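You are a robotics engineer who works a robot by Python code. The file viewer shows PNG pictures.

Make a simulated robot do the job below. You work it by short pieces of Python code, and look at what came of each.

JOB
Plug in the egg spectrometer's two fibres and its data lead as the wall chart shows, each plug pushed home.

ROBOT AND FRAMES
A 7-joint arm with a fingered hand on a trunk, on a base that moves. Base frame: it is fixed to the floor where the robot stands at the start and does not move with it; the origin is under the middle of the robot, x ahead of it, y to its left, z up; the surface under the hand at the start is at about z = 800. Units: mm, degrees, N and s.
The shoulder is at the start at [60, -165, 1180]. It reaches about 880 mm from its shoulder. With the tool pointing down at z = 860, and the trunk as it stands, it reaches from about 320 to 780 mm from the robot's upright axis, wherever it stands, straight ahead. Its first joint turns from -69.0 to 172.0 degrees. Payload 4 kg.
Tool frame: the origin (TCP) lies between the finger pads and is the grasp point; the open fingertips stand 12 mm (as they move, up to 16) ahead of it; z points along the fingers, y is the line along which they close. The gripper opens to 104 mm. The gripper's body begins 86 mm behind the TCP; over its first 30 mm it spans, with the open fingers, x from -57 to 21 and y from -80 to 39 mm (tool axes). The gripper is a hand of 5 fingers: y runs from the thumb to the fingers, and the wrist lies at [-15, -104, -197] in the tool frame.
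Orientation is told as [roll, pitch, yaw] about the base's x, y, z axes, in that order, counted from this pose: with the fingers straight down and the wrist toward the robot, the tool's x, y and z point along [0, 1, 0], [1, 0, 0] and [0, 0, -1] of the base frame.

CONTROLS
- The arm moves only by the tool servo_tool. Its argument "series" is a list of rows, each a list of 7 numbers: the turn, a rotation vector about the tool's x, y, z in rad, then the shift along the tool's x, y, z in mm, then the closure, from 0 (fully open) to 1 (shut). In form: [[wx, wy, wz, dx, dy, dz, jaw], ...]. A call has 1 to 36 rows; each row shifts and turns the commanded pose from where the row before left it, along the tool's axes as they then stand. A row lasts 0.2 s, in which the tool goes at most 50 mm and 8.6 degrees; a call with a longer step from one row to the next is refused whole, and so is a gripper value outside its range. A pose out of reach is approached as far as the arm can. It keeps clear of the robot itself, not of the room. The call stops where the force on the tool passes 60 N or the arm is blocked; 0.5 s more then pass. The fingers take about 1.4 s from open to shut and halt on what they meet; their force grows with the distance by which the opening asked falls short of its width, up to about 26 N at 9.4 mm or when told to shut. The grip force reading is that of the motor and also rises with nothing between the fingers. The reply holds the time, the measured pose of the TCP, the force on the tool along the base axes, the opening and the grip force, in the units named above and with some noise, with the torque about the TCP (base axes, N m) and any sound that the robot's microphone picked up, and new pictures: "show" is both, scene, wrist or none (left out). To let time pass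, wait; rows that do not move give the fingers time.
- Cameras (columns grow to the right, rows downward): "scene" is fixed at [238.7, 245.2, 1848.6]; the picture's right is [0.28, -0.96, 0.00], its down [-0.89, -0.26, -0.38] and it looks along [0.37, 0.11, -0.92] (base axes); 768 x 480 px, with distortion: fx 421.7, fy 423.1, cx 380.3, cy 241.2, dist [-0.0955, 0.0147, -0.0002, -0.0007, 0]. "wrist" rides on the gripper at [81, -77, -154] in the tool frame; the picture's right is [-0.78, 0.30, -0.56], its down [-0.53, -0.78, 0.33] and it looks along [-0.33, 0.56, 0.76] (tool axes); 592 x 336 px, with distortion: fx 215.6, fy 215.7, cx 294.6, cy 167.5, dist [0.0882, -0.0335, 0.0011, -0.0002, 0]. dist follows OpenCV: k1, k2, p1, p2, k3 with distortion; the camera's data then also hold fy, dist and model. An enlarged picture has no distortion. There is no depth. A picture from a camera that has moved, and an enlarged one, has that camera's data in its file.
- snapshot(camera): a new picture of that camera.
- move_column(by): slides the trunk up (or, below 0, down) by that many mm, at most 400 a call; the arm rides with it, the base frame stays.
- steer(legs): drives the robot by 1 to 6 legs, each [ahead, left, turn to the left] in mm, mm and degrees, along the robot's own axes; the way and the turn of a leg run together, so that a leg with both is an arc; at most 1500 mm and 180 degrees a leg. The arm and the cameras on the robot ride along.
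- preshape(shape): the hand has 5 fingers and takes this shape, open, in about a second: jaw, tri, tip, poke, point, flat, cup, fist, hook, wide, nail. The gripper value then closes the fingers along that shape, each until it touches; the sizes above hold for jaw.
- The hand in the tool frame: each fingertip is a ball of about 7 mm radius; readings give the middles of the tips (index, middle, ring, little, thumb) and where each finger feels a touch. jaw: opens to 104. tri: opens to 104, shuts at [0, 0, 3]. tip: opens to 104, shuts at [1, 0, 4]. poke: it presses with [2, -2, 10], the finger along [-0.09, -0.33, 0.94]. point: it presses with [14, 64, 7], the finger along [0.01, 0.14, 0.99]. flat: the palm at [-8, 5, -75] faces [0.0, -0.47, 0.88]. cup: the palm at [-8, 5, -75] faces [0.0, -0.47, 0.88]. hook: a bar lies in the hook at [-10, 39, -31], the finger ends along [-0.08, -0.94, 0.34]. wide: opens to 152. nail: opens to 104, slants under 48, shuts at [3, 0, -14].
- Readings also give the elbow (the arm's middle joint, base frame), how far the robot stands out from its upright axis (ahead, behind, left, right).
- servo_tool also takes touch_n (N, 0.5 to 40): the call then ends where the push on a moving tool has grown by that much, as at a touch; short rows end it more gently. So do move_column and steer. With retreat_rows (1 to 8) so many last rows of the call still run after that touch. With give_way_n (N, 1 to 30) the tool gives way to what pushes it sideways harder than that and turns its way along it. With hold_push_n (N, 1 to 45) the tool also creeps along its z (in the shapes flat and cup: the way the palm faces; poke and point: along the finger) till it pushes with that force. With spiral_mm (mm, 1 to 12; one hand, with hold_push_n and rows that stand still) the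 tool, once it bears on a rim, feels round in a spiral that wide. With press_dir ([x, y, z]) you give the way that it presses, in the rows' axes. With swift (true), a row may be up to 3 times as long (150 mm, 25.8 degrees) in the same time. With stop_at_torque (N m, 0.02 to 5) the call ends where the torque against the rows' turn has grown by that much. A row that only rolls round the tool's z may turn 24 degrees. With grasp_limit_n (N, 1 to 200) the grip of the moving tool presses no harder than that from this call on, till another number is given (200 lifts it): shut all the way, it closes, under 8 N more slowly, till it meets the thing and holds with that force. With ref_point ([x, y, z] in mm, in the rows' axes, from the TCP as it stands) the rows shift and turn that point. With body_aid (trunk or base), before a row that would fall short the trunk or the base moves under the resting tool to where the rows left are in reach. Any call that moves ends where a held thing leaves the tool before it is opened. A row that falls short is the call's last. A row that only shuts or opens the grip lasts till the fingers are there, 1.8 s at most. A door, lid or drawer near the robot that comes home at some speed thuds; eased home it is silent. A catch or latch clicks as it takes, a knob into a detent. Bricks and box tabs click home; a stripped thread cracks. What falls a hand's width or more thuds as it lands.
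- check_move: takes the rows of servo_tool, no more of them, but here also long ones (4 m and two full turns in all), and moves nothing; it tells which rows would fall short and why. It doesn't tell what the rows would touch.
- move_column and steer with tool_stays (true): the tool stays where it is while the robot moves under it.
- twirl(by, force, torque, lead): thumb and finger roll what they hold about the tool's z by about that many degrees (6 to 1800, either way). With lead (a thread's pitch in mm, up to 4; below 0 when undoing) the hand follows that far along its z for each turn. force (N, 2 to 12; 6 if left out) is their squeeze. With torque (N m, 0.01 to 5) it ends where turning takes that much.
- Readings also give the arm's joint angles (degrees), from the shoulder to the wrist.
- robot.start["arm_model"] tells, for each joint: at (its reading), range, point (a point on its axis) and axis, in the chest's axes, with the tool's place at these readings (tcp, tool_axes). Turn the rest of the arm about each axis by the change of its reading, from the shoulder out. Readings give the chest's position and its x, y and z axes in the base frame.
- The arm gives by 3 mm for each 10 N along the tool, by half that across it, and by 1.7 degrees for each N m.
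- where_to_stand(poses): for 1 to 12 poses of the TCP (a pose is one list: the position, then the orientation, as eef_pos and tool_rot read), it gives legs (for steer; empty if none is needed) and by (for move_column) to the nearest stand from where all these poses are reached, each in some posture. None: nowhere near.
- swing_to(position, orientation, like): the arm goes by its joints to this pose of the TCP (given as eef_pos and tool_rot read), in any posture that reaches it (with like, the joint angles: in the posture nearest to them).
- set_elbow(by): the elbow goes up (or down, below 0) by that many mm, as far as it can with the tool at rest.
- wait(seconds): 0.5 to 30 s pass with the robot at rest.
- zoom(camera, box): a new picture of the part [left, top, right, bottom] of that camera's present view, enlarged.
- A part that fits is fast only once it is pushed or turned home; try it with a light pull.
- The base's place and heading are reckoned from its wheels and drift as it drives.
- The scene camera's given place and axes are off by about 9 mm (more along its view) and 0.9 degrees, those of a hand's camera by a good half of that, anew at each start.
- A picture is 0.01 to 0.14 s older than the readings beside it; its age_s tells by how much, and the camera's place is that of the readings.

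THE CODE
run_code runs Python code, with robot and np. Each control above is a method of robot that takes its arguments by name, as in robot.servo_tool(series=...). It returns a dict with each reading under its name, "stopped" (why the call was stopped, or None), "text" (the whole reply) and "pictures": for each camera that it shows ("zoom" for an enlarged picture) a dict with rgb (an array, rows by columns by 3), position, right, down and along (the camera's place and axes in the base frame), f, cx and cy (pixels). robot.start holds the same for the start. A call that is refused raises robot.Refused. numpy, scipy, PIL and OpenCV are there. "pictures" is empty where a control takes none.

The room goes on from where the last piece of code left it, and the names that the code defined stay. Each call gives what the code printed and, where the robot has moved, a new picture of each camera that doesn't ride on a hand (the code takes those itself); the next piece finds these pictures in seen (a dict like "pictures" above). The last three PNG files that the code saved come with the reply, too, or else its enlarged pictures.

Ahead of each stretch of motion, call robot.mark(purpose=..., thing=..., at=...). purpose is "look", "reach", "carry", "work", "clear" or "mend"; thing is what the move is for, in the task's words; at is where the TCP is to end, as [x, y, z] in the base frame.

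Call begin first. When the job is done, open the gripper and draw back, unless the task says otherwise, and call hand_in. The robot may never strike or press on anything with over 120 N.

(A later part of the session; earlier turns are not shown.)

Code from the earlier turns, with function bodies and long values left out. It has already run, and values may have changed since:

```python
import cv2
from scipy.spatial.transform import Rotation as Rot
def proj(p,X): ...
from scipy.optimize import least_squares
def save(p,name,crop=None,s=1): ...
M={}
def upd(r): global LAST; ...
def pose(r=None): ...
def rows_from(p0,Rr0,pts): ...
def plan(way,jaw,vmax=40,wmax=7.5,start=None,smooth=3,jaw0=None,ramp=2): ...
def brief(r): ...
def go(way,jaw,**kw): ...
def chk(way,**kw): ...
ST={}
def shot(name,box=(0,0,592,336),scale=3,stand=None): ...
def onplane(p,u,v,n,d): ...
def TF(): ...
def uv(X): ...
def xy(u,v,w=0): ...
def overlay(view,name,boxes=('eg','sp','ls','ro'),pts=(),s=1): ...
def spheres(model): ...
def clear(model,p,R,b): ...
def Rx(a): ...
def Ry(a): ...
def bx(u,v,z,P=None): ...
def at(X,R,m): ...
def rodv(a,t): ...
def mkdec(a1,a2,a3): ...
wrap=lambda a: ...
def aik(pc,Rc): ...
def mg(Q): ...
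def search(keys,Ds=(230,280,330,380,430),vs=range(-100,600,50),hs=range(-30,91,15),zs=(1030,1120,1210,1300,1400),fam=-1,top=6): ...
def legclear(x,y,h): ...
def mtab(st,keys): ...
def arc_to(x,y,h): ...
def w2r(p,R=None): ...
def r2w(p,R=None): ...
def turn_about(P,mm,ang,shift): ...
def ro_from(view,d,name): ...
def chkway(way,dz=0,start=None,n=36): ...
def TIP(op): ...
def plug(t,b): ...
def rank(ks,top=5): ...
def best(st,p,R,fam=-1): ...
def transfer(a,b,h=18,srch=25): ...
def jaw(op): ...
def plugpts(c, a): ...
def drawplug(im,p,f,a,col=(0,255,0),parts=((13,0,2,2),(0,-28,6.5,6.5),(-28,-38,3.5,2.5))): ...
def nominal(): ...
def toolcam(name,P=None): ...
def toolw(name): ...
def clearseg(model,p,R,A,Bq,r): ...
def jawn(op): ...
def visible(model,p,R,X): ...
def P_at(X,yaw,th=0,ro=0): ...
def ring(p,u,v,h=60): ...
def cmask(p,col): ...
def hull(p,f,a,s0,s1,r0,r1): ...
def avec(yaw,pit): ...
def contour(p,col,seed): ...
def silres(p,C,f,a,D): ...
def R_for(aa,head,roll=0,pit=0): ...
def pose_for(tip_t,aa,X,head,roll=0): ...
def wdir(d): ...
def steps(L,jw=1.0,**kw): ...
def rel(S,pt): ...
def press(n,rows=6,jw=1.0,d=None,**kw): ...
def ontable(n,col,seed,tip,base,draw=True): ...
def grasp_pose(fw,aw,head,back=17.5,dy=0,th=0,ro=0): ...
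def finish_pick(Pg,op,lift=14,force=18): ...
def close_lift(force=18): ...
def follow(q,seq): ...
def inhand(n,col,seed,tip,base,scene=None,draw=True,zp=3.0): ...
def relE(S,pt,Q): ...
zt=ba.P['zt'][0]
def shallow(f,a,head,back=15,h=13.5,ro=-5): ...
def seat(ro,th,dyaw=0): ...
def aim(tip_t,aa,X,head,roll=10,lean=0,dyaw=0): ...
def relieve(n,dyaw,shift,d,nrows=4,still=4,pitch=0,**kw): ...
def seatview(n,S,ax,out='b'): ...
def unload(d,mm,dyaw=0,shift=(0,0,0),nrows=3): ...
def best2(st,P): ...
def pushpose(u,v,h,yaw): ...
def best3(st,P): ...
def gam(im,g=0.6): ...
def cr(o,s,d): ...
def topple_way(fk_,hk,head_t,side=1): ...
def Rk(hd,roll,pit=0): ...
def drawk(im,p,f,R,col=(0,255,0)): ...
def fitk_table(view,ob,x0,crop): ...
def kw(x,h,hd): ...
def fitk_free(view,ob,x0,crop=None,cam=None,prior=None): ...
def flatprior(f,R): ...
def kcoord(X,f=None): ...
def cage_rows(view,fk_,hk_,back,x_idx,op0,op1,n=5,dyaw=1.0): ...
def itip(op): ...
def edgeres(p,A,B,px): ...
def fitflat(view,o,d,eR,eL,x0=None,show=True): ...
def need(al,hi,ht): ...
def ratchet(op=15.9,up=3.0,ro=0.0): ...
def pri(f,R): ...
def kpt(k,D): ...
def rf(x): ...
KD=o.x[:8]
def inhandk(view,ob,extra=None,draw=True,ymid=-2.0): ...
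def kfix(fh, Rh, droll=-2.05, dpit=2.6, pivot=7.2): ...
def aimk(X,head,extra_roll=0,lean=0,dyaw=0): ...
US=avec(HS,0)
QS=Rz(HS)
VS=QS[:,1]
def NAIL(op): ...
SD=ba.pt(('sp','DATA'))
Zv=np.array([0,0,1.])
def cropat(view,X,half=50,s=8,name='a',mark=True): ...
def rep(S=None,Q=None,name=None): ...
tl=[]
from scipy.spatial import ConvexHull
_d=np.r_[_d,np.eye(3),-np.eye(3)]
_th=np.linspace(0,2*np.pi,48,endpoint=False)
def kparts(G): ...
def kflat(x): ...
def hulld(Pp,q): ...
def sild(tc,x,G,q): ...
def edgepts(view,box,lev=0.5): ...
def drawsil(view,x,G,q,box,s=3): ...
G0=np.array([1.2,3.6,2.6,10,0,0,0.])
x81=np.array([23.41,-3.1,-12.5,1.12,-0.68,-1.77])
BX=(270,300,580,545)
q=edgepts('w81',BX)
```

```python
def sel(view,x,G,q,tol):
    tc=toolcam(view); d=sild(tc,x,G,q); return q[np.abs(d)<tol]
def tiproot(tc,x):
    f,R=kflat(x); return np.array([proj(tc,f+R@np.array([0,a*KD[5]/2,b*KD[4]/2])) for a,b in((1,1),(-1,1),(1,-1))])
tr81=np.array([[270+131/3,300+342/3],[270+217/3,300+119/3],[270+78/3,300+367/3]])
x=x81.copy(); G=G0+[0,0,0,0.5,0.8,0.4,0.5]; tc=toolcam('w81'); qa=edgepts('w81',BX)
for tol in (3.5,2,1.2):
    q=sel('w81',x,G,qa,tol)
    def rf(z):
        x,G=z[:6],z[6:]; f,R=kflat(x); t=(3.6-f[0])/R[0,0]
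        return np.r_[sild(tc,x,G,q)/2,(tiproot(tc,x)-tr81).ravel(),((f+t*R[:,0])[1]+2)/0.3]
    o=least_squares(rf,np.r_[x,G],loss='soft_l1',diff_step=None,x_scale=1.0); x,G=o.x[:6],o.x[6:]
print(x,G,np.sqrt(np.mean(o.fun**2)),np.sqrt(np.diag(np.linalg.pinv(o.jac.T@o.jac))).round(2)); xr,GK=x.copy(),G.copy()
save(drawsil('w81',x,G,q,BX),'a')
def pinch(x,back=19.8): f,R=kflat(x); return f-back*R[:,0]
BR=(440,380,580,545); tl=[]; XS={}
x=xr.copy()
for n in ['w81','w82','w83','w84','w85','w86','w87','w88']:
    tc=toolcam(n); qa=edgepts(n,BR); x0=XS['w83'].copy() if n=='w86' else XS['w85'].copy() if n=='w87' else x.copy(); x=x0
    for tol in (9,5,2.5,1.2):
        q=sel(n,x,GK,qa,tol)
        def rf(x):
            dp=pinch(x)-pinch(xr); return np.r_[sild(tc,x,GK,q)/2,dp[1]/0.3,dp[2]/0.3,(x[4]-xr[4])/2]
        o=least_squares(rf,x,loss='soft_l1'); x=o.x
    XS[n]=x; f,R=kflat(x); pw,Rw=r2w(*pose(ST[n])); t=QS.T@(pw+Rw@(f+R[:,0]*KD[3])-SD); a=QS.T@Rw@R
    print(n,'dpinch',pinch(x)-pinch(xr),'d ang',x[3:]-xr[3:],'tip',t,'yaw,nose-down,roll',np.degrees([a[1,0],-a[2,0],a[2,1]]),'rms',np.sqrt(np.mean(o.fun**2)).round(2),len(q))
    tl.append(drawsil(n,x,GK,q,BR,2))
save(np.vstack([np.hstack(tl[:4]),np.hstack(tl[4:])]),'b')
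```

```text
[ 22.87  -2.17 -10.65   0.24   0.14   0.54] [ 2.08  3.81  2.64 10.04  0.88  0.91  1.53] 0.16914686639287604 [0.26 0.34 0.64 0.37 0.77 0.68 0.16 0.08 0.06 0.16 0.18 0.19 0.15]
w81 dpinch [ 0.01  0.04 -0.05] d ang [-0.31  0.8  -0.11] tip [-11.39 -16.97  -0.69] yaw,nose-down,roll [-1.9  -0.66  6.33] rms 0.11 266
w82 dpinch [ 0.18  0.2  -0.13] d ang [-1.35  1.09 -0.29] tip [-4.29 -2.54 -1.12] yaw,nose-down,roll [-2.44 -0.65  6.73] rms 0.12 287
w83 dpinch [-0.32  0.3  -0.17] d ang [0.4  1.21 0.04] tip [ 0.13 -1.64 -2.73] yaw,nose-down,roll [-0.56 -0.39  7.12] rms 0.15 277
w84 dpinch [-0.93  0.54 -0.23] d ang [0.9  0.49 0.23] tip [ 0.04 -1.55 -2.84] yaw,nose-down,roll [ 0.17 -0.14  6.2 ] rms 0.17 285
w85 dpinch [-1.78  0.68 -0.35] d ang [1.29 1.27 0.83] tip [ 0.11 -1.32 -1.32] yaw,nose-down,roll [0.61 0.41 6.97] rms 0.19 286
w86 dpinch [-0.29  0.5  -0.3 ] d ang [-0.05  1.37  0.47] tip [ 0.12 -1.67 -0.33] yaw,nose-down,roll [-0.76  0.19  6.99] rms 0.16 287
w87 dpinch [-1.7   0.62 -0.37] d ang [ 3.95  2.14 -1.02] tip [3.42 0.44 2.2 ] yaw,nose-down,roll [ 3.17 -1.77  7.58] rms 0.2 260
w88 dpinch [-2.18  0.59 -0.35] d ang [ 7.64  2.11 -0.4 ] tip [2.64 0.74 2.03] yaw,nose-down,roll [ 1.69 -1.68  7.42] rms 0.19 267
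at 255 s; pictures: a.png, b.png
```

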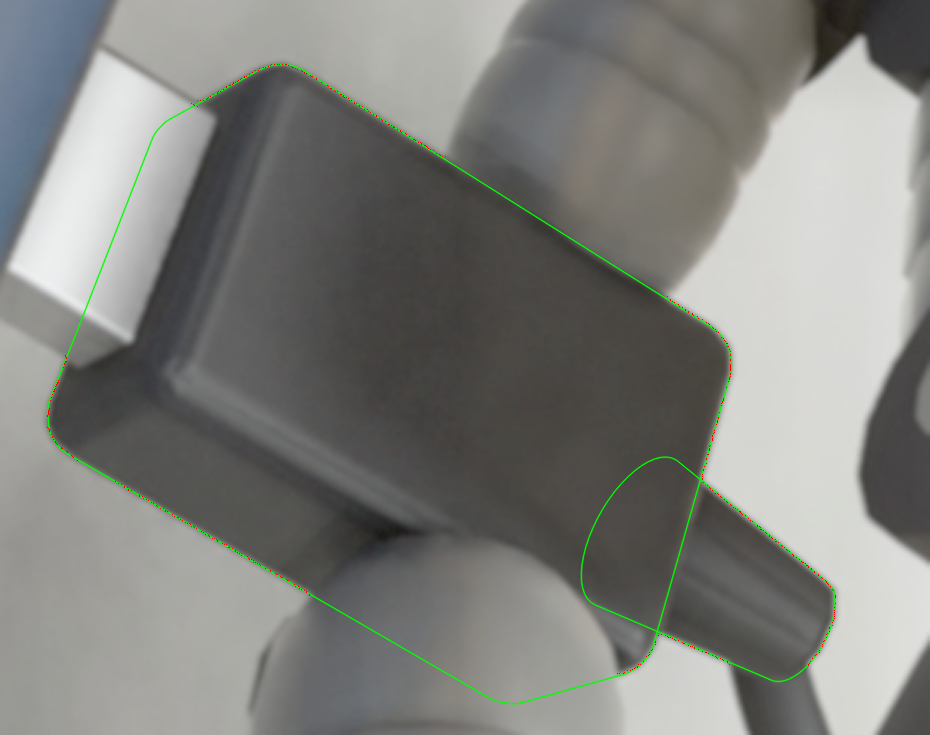

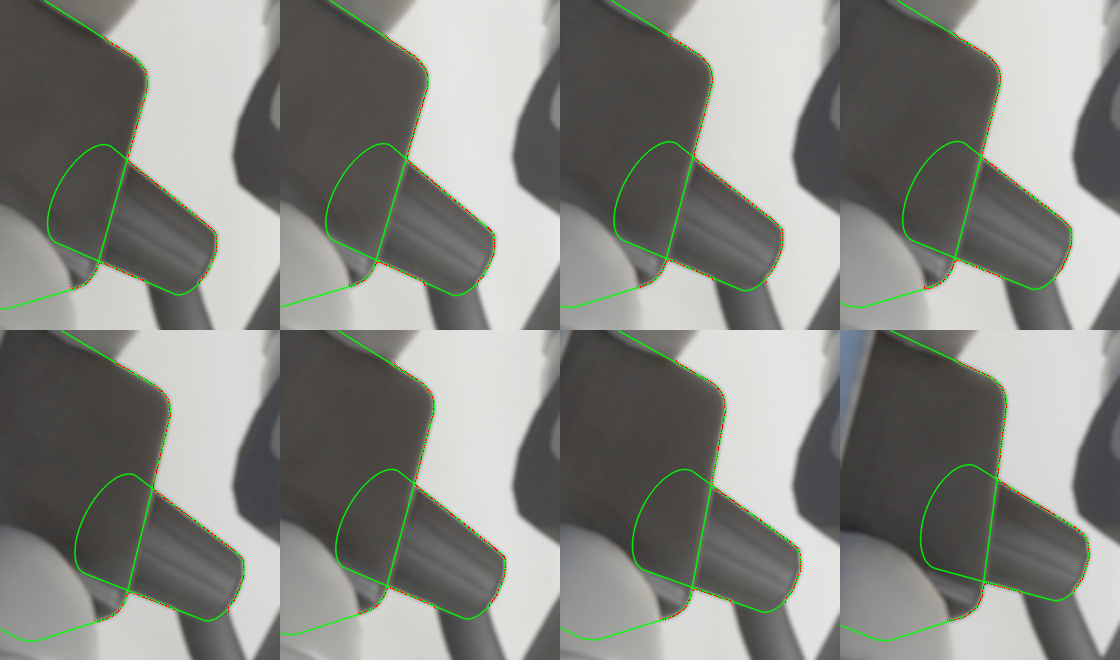

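```python
tl=[]
for n in [k for k in M if k[0]=='w' and k[1:].isdigit() and 72<=int(k[1:])<=80]:
    print(n,M[n]['rgb'].shape,ST[n]['eef_pos'],ST[n]['tool_rot'],ST[n]['opening'],ST[n]['finger_force'])
    im=gam(M[n]['rgb'],0.5)[220:640,220:640]; im=cv2.resize(im,(330,330)); cv2.putText(im,n,(5,20),0,0.7,(255,0,0),2); tl.append(im)
while len(tl)%3: tl.append(tl[0]*0)
save(np.vstack([np.hstack(tl[i:i+3]) for i in range(0,len(tl),3)]),'a')
```

```text
w72 (891, 1017, 3) [601.5, 547.0, 794.5] [-0.1, 0.7, -122.7] 17.4 0.1
w73 (891, 1017, 3) [590.8, 583.7, 810.3] [0.1, 0.4, -107.4] 29.5 0.1
w74 (891, 1017, 3) [591.7, 583.2, 802.3] [-0.3, 3.1, -112.1] 12.9 3.0
w75 (891, 1017, 3) [592.3, 584.1, 794.0] [-0.2, 3.0, -112.1] 13.6 2.0
w76 (891, 1017, 3) [592.0, 582.8, 811.6] [-0.2, 3.1, -112.1] 11.9 11.9
w77 (814, 999, 3) [592.0, 582.8, 811.6] [-0.2, 3.1, -112.1] 11.9 11.9
w78 (879, 1017, 3) [354.4, 357.8, 881.9] [0.0, 7.0, -81.5] 12.2 11.7
w79 (927, 1074, 3) [371.8, 353.1, 828.5] [1.0, 5.4, -82.3] 12.2 11.7
w80 (891, 1017, 3) [371.8, 353.1, 828.5] [1.0, 5.4, -82.3] 12.2 11.7
at 255 s; pictures: a.png
```

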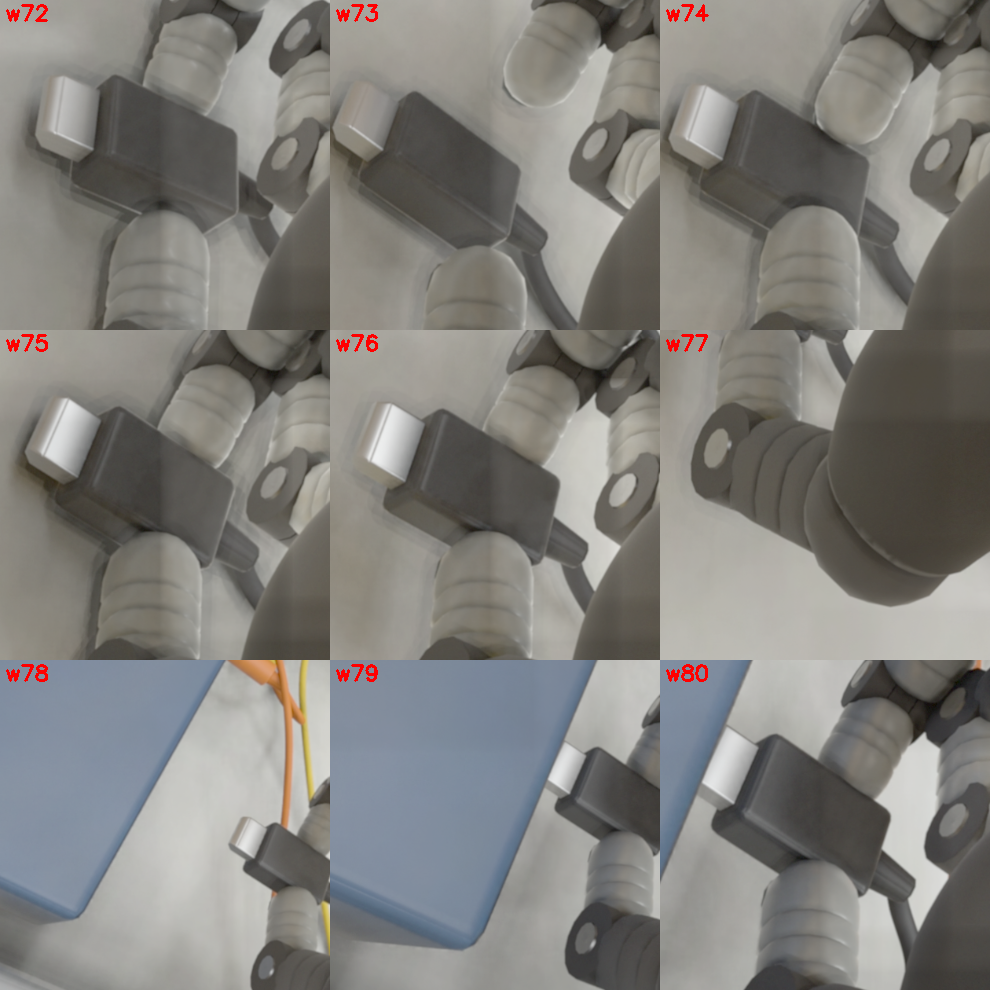

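```python
from scipy.ndimage import map_coordinates, gaussian_filter
def silsamples(tc,x,G,step=2.5):
    f,R=kflat(x); Ps=[proj(tc,f+p@R.T) for p in kparts(G)]; out=[]
    for i,Pp in enumerate(Ps):
        V=Pp[ConvexHull(Pp).vertices]; V=np.r_[V,V[:1]]; s=np.r_[0,np.cumsum(np.linalg.norm(np.diff(V,axis=0),axis=1))]; t=np.arange(0,s[-1],step)
        a=np.c_[np.interp(t,s,V[:,0]),np.interp(t,s,V[:,1])]; tg=np.roll(a,-1,0)-np.roll(a,1,0); nn=np.c_[tg[:,1],-tg[:,0]]; nn/=np.linalg.norm(nn,axis=1)[:,None]
        k=hulld(Ps[1-i],a)>3; out.append(np.c_[a,nn][k])
    return np.concatenate(out)
def nedges(view,tc,x,G,tol,thr=0.17,keep=None):
    g=gaussian_filter(M[view]['rgb'].astype(float).mean(2),0.7); S=silsamples(tc,x,G); t=np.arange(-tol-3,tol+3.01,0.25); q=[]
    for a in S:
        pr=map_coordinates(g,[a[1]+t*a[3],a[0]+t*a[2]],order=1); d=np.gradient(pr); d=np.convolve(d,np.ones(5)/5,'same'); i=12+d[12:-12].argmax()
        lo,hi=pr[i-12],pr[i+12]
        if i in(12,len(t)-13) or lo>48 or hi<70 or (hi-lo)/(hi+lo)<thr*2: continue
        w=np.maximum(d[i-6:i+7]-0.5*d[i],0); p=a[:2]+a[2:]*(w@t[i-6:i+7]/w.sum())
        if keep is None or keep(p): q.append(p)
    return np.array(q)
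def silfit(view,x0,tols=(8,4,2),pri=None,box=(240,280,600,560),G=None,keep=None,name=None):
    G=GK if G is None else G; tc=toolcam(view); x=np.array(x0,float)
    for tol in tols:
        q=nedges(view,tc,x,G,tol,keep=keep)
        o=least_squares(lambda x:np.r_[sild(tc,x,G,q)/1.0,pri(x) if pri else []],x,loss='cauchy',f_scale=0.5); x=o.x
    pw,Rw=r2w(*pose(ST[view])); f,R=kflat(x); a=Rw@R; fw=pw+Rw@f
    print(view,x,'n',len(q),'rms',np.sqrt(np.median(o.fun**2)).round(2),'| world h',(fw[2]-zt).round(2),'nose-down,roll',np.degrees([-a[2,0],a[2,1]]))
    im=drawsil(view,x,G,q,box,2)
    if name: save(im,name)
    return x,im
tl=[]
x,im=silfit('w81',xr); tl.append(im)
x,im=silfit('w76',xr); tl.append(im)
x75,im=silfit('w75',xr+[0,1,0,-3,0,0]); tl.append(im)
x74,im=silfit('w74',xr+[0,-1,7,0,-3,0],tols=(14,8,4,2)); tl.append(im)
save(np.vstack([np.hstack(tl[:2]),np.hstack(tl[2:])]),'a')
```

```text
w81 [ 23.02  -2.32 -10.95   0.26   0.37   0.49] n 167 rms 0.11 | world h 38.08 nose-down,roll [-0.63  5.75]
w76 [ 22.78  -2.06 -10.53   1.33   1.78   0.39] n 123 rms 0.12 | world h 20.57 nose-down,roll [0.51 4.88]
w75 [ 23.63  -2.11 -12.68  -1.03   1.77  -0.22] n 41 rms 0.13 | world h 5.11 nose-down,roll [0.04 4.76]
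w74 [22.31 -2.35 -5.07  0.58 11.45 -0.18] n 48 rms 0.07 | world h 5.8 nose-down,roll [ 0.08 14.4 ]
at 255 s; pictures: a.png
```

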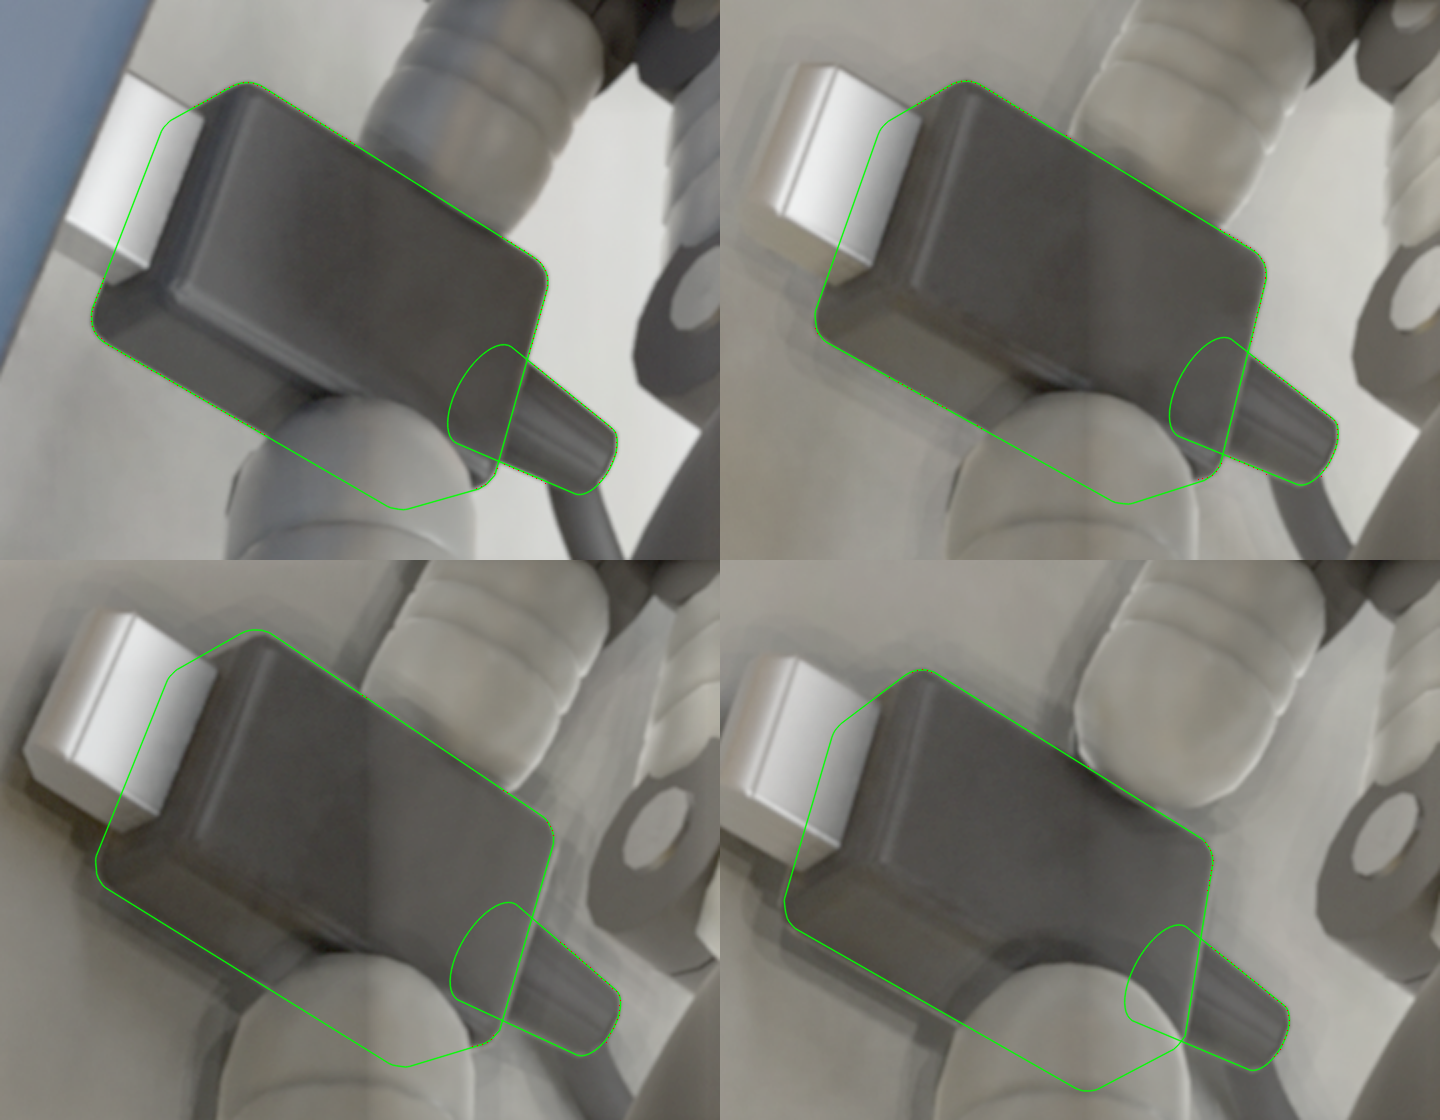

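```python
def nedges(view,tc,x,G,tol,thr=0.09,keep=None):
    g=gaussian_filter(M[view]['rgb'].astype(float).mean(2),0.7); S=silsamples(tc,x,G); t=np.arange(-tol-3,tol+3.01,0.25); q=[]
    for a in S:
        pr=map_coordinates(g,[a[1]+t*a[3],a[0]+t*a[2]],order=1); d=np.gradient(pr); d=np.convolve(d,np.ones(5)/5,'same'); i=12+d[12:-12].argmax()
        lo,hi=pr[i-10],pr[i+10]
        if i in(12,len(t)-13) or lo>45 or hi<42 or (hi-lo)/(hi+lo)<thr*2: continue
        w=np.maximum(d[i-6:i+7]-0.5*d[i],0); p=a[:2]+a[2:]*(w@t[i-6:i+7]/w.sum())
        if keep is None or keep(p): q.append(p)
    return np.array(q)
tl=[]
for n in ['w81','w76','w75','w74']:
    im=gam(M[n]['rgb'],0.5)[300:460,240:400]; tl.append(cv2.resize(im,None,fx=4,fy=4,interpolation=cv2.INTER_CUBIC))
save(np.vstack([np.hstack(tl[:2]),np.hstack(tl[2:])]),'b')
kp=lambda p: not (p[0]<480 and p[1]>420)
tl=[]
x,im=silfit('w81',xr); tl.append(im)
x,im=silfit('w76',xr); tl.append(im)
x75,im=silfit('w75',x75+[0,0,0,0,-4,0],keep=kp,tols=(5,3,2)); tl.append(im)
x74,im=silfit('w74',[22.3,-2.35,-5.07,0.58,-3,0],keep=kp,tols=(5,3,2)); tl.append(im)
save(np.vstack([np.hstack(tl[:2]),np.hstack(tl[2:])]),'a')
```

```text
w81 [ 23.    -2.31 -10.92   0.25   0.45   0.51] n 173 rms 0.11 | world h 38.05 nose-down,roll [-0.61  5.83]
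w76 [ 22.77  -2.06 -10.52   1.37   1.74   0.36] n 191 rms 0.13 | world h 20.56 nose-down,roll [0.48 4.83]
w75 [ 22.09  -0.71 -10.06  -1.2    1.     0.3 ] n 127 rms 0.21 | world h 2.43 nose-down,roll [0.56 3.99]
w74 [21.79 -1.51 -3.41 -0.17 10.82  1.34] n 108 rms 0.1 | world h 4.1 nose-down,roll [ 1.65 13.78]
at 255 s; pictures: b.png, a.png
```

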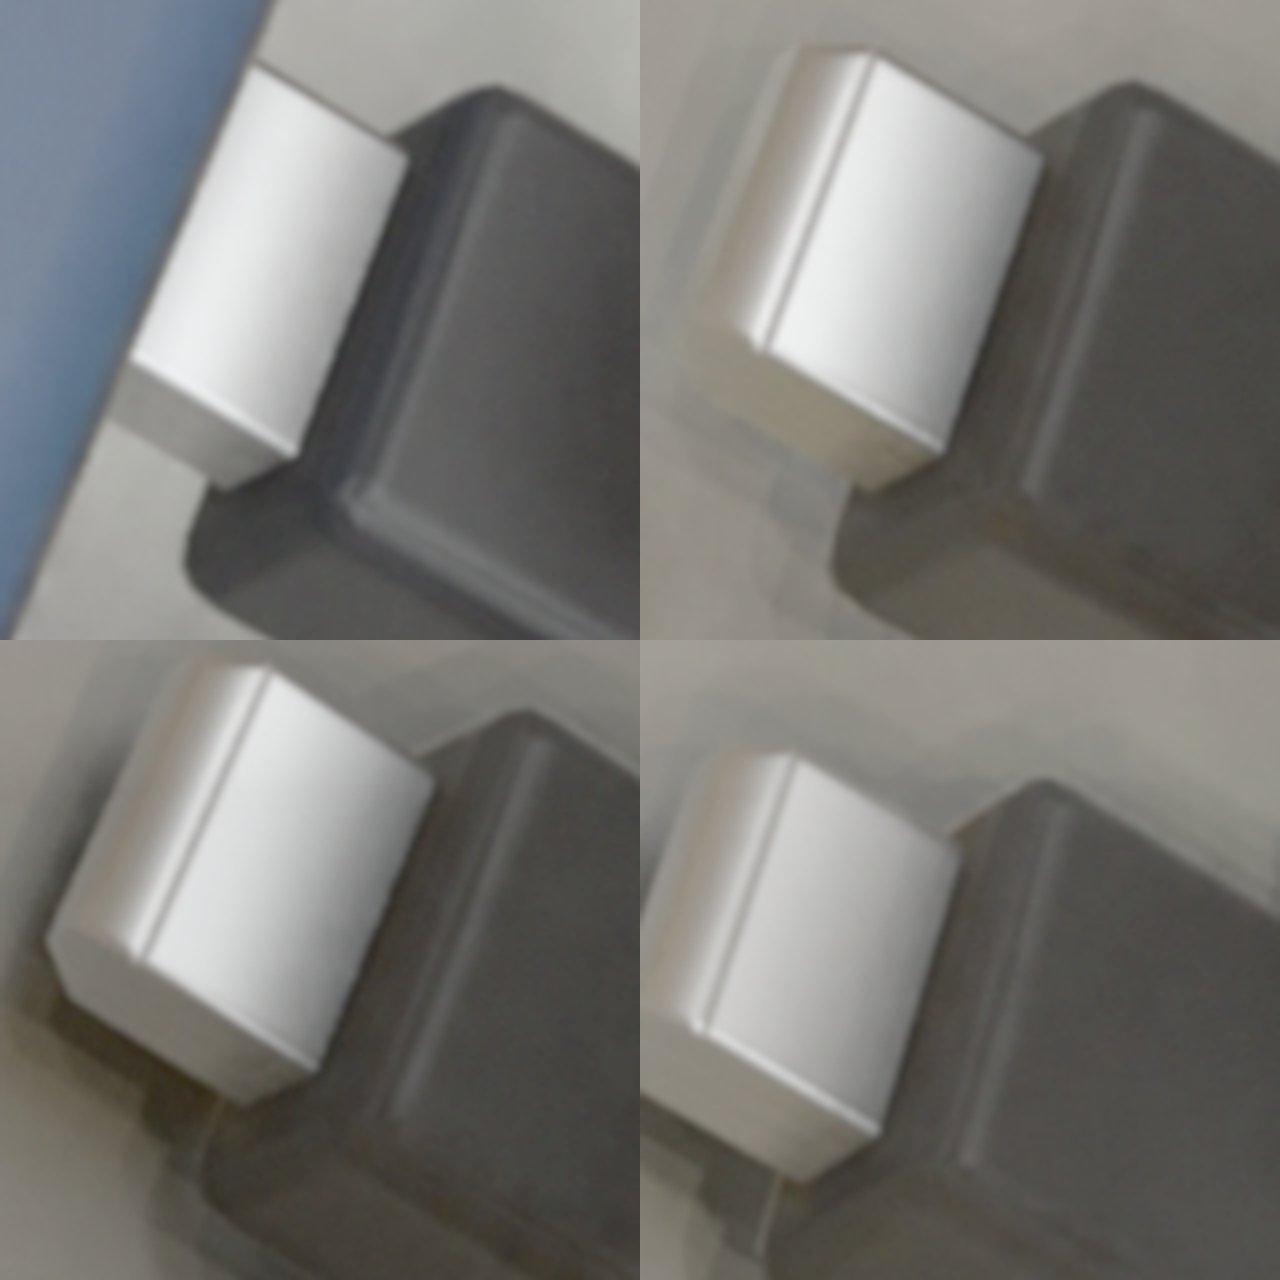

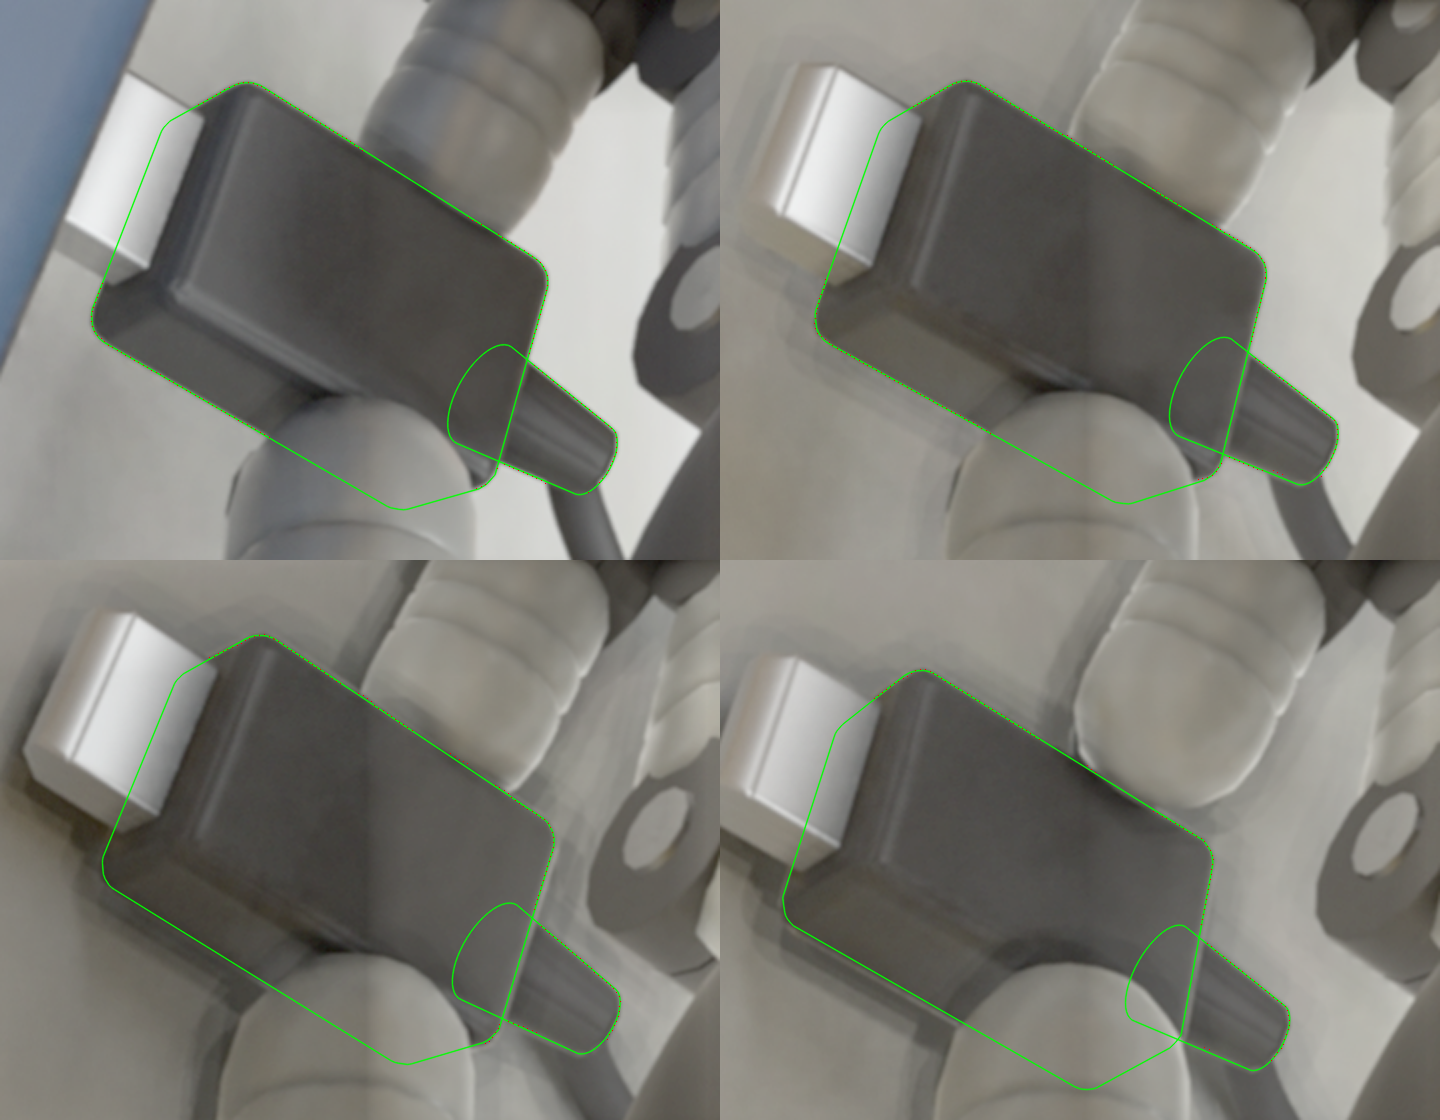

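```python
kp=lambda p: not (p[0]<455 and p[1]>410)
x73,im=silfit('w73',[23,-2,4,-6,0,0],keep=kp,tols=(16,10,5,3,2),box=(220,290,560,580))
save(im,'a',s=1.5)
```

```text
w73 [20.88  2.02  4.02 -5.81 19.03  1.46] n 117 rms 0.13 | world h 4.72 nose-down,roll [ 1.4  19.06]
at 255 s; pictures: a.png
```

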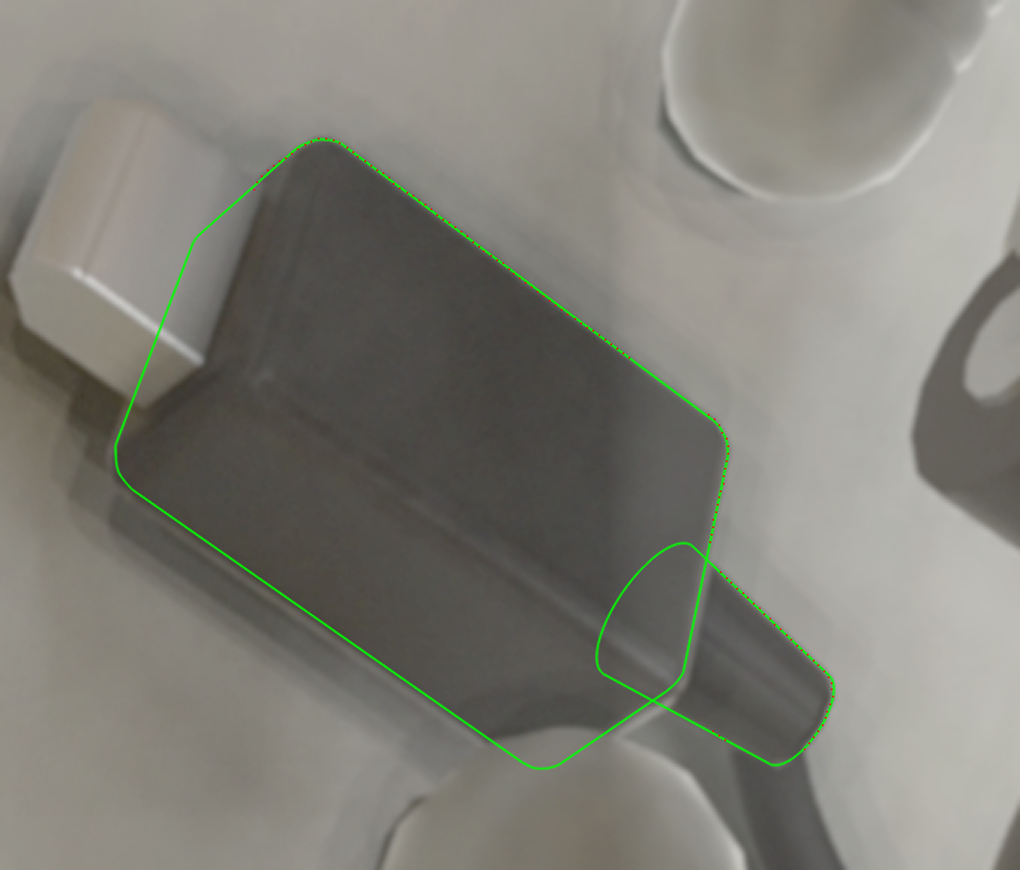

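```python
def wig(n,rv,shift,d,ref,nrows=4,still=3,jw=1.0,**kw):
    p,R=pose(); w=R.T@wdir(np.radians(np.array(rv,float)))/nrows; s=R.T@wdir(shift)/nrows
    rows=[[*map(float,w),*map(float,s),jw]]*nrows+[[0,0,0,0,0,0,jw]]*still
    r=upd(robot.servo_tool(series=rows,hold_push_n=n,press_dir=[float(v) for v in R.T@wdir(d)],ref_point=[float(v) for v in ref],**kw)); brief(r); return r
def rear(n,x0,S=None,Q=None,xref=None,wy=0.3):
    S=SD if S is None else S; Q=QS if Q is None else Q; xref=xr if xref is None else xref
    tc=toolcam(n); qa=edgepts(n,BR); x=np.array(x0,float)
    for tol in (9,5,2.5,1.2):
        q=sel(n,x,GK,qa,tol)
        def rf(x):
            dp=pinch(x)-pinch(xref); return np.r_[sild(tc,x,GK,q)/2,(dp[1]-0.5)/wy,(dp[2]+0.3)/wy,(x[4]-x0[4])/10]
        o=least_squares(rf,x,loss='soft_l1'); x=o.x
    XS[n]=x; f,R=kflat(x); pw,Rw=r2w(*pose(ST[n])); t=Q.T@(pw+Rw@(f+R[:,0]*KD[3])-S); a=Q.T@Rw@R
    print(n,'dpinch',pinch(x)-pinch(xref),'d ang',x[3:]-xref[3:],'tip',t,'yaw,nose-down,roll',np.degrees([a[1,0],-a[2,0],a[2,1]]),'rms',np.sqrt(np.mean(o.fun**2)).round(2),len(q))
    save(drawsil(n,x,GK,q,BR,3),'a'); return x
x=rear('w88',XS['w88'])
r=wig(8,9*US,0.8*VS,US,pinch(x),nrows=5); rep(); shot('w89',(230,130,400,300),6); x=rear('w89',x+[0,0,0,0,-4,0])
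```

```text
w88 dpinch [-2.15  0.57 -0.41] d ang [ 7.6   2.33 -0.43] tip [2.68 0.73 2.11] yaw,nose-down,roll [ 1.65 -1.71  7.65] rms 0.12 267
stop: None | pos [384.8, 374.8, 829.9] rot [0.0, 14.1, -86.9] F [-8.7, -1.7, 0.5] T [-0.08, -0.12, 0.04] open 11.8 grip 11.8 q [51.0, 107.0, -93.7, 95.4, 71.2, -55.4, 115.8] chest [-94.3, 842.2, 1209.2]
   > mean force: [-8.11, -1.35, 0.77]
   > touch: [[0.0, 9.2, -10.5], -, -, -, [1.5, -9.9, -14.9]]
   > joints allow a turn about the tool's z of: [120.0, -180.0]
tip [ 5.15 -1.    2.81] F [-8.22  0.    0.77] T [ -98.64 -105.21   40.  ] tips [2.9, 13.2, -13.2] [-0.1, -14.5, -14.5]
w89 dpinch [-2.21  0.2  -0.19] d ang [ 5.66 -3.43 -2.6 ] tip [2.45 0.99 2.57] yaw,nose-down,roll [-1.14 -3.43 10.68] rms 0.14 275
at 257 s; pictures: scene, w89.png, a.png
```

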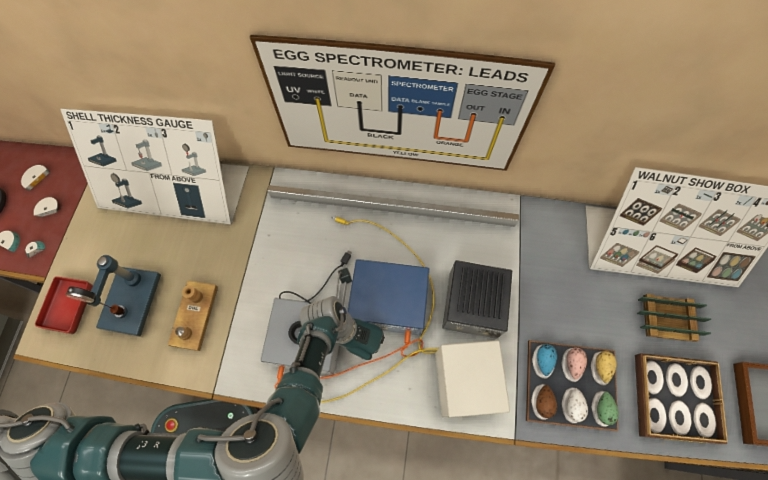

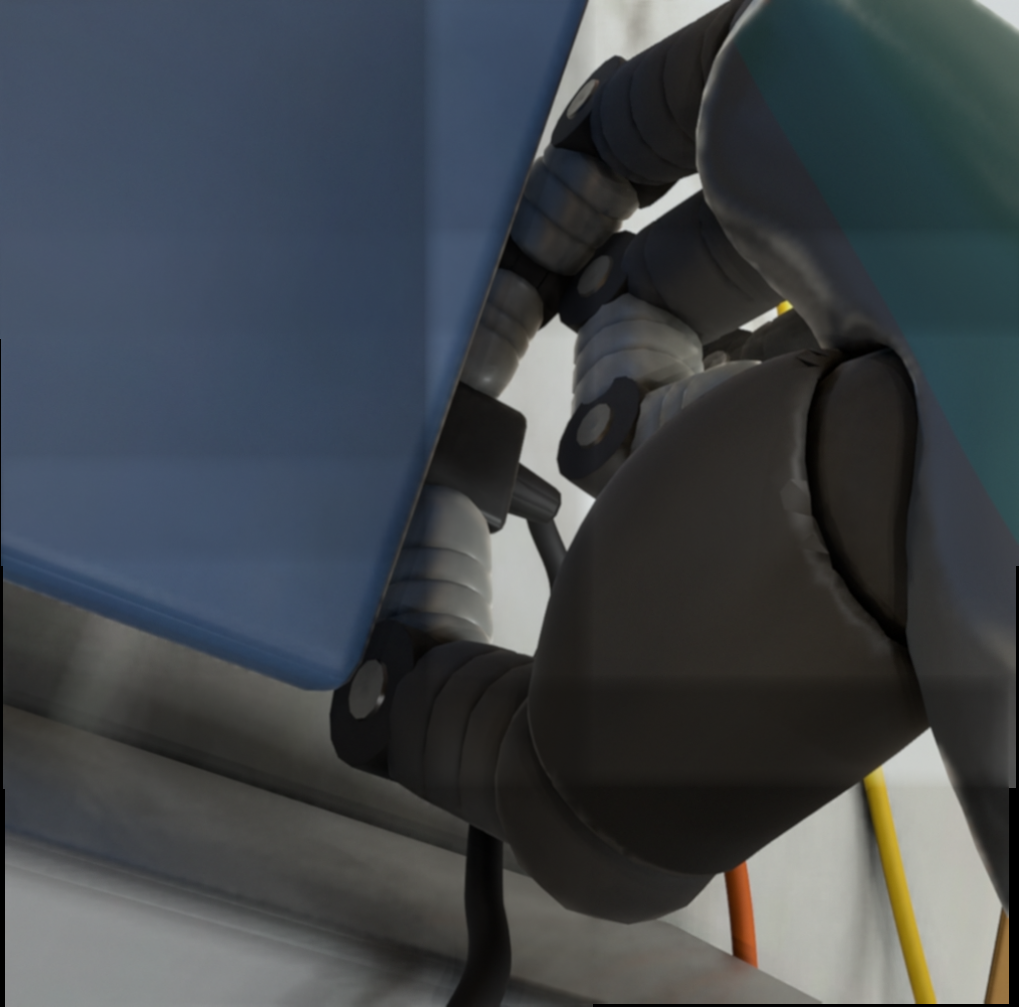

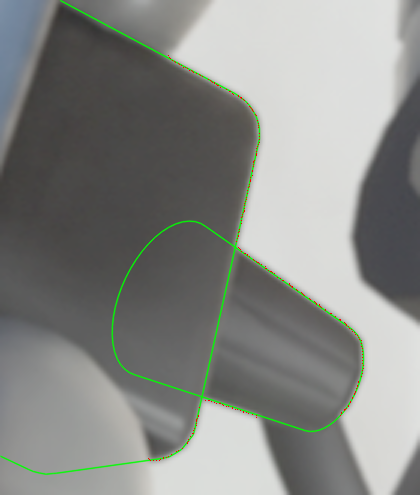

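```python
def wig2(n,segs,d,ref,still=4,jw=1.0,**kw):
    p,R=pose(); rows=[]; Rc=R.copy()
    for rv,sh,k in segs:
        for i in range(k):
            w=Rc.T@wdir(np.radians(np.array(rv,float)))/k; s=Rc.T@wdir(np.array(sh,float))/k; rows.append([*map(float,w),*map(float,s),jw]); Rc=Rc@Rot.from_rotvec(w).as_matrix()
    rows+=[[0,0,0,0,0,0,jw]]*still
    r=upd(robot.servo_tool(series=rows,hold_push_n=n,press_dir=[float(v) for v in R.T@wdir(d)],ref_point=[float(v) for v in ref],**kw)); brief(r); return r
r=wig2(8,[(4*US,0.8*Zv,2),(-11*US,-0.3*VS,6)],US,pinch(x)); rep(); shot('w90',(230,130,400,300),6); x=rear('w90',x+[0,0,0,0,-2,0])
```

```text
stop: None | pos [386.2, 373.6, 830.5] rot [0.5, 7.5, -86.9] F [-6.2, -0.3, 0.1] T [-0.02, -0.1, 0.02] open 11.8 grip 12.0 q [49.4, 105.9, -92.5, 98.6, 62.0, -59.6, 124.8] chest [-94.2, 842.3, 1209.2]
   > mean force: [-7.45, -0.72, 0.45]
   > touch: [[1.1, 9.0, -11.1], -, -, -, [-0.3, -8.9, -13.3]]
   > joints allow a turn about the tool's z of: [110.0, -360.0]
tip [ 6.39 -0.94  3.59] F [-7.47  0.51  0.45] T [-36.17 -95.35  20.  ] tips [2.9, 13.2, -13.2] [-0.1, -14.5, -14.5]
w90 dpinch [-3.12  0.68 -0.49] d ang [ 5.38  0.33 -0.15] tip [2.76 0.61 2.13] yaw,nose-down,roll [-0.81 -0.84  7.86] rms 0.12 272
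at 260 s; pictures: scene, w90.png, a.png
```

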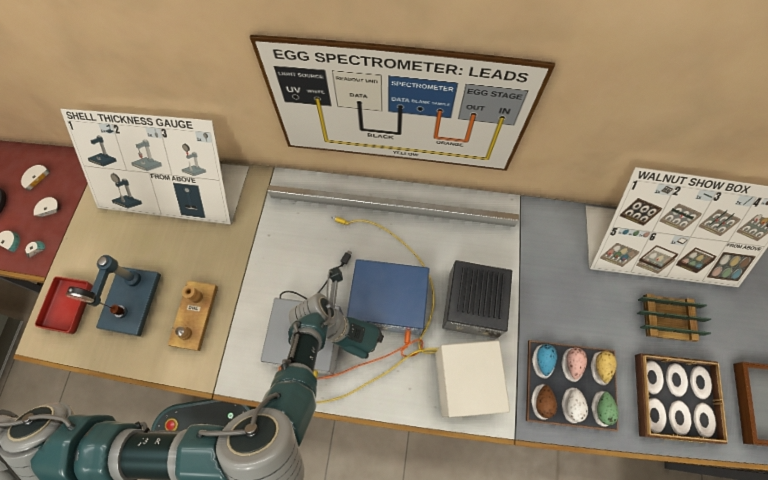

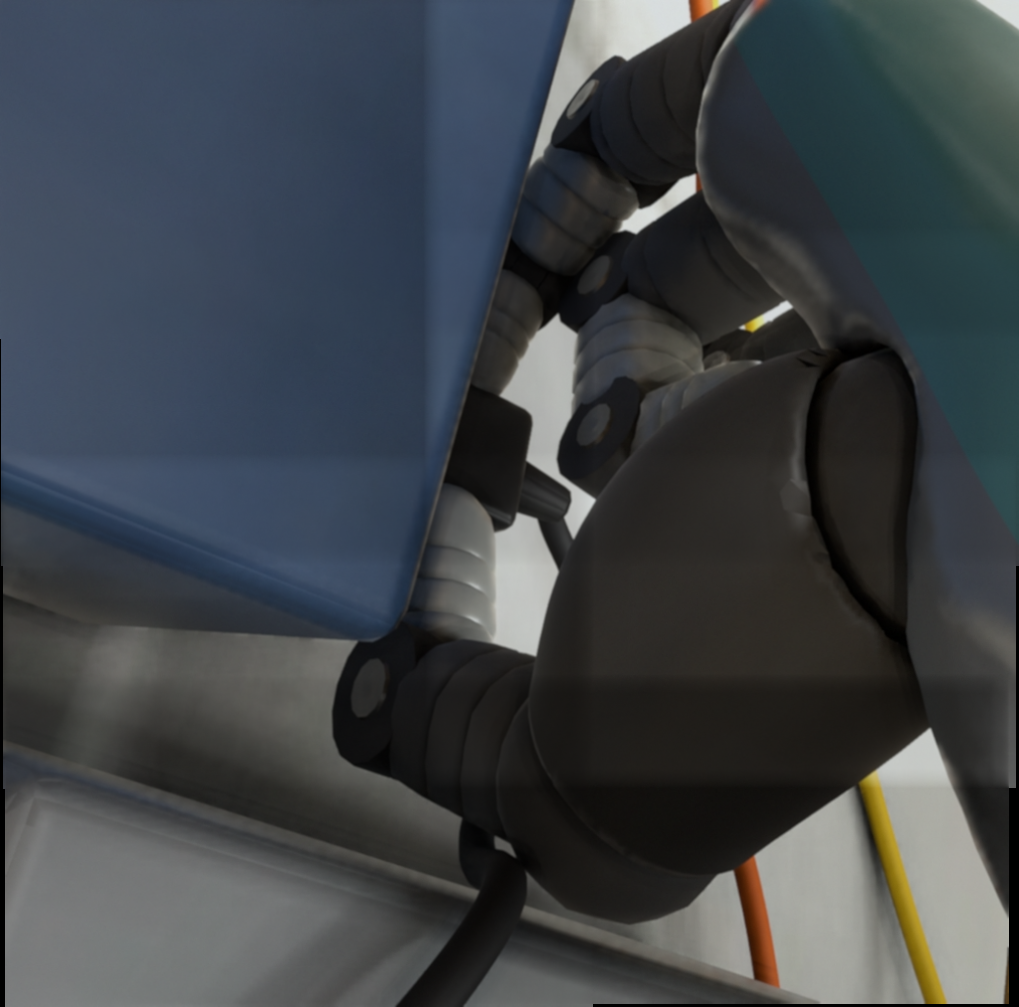

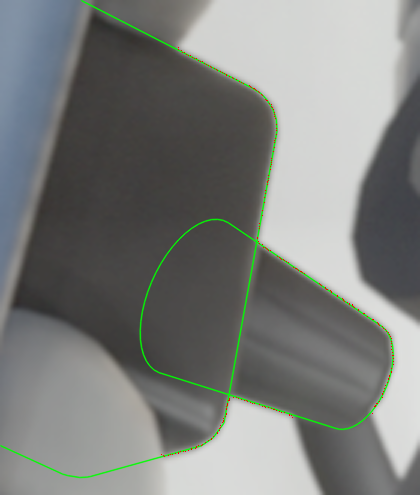

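```python
pw,Rw=r2w(*pose()); print(clear(NAIL(12),pw,Rw,'eg'), uv(pw+Rw@[1.5,-46.8,-57]))
r=wig2(7,[(-6*US,0*VS,6)],US,pinch(x)); rep(); shot('w91',(230,130,400,300),6); x=rear('w91',x)
pw,Rw=r2w(*pose()); print(clear(NAIL(12),pw,Rw,'eg'), uv(pw+Rw@[1.5,-46.8,-57]))
```

```text
(2.7, 4) [-20.49   7.45  91.66]
stop: None | pos [387.7, 369.4, 832.8] rot [1.5, 2.6, -86.7] F [-6.3, -6.3, 2.8] T [0.64, 0.0, 0.12] open 11.9 grip 12.6 q [48.5, 105.1, -92.2, 100.7, 55.5, -63.0, 130.8] chest [-93.5, 841.5, 1209.4]
   > mean force: [-5.3, -5.79, 3.52]
   > touch: [[0.5, 7.7, -11.3], -, -, -, [1.6, -10.0, -12.7]]
   > joints allow a turn about the tool's z of: [90.0, -360.0]
tip [ 7.07 -4.1   6.27] F [-6.18 -4.84  3.52] T [ 631.29 -105.23  120.  ] tips [2.9, 13.2, -13.2] [-1.2, -14.8, -15.4]
w91 dpinch [-3.69  0.72 -0.49] d ang [9.64 0.62 3.77] tip [ 2.81 -0.45  2.76] yaw,nose-down,roll [3.81 2.38 3.06] rms 0.15 242
(1.5, 4) [-20.27   8.36  90.42]
at 262 s; pictures: scene, w91.png, a.png
```

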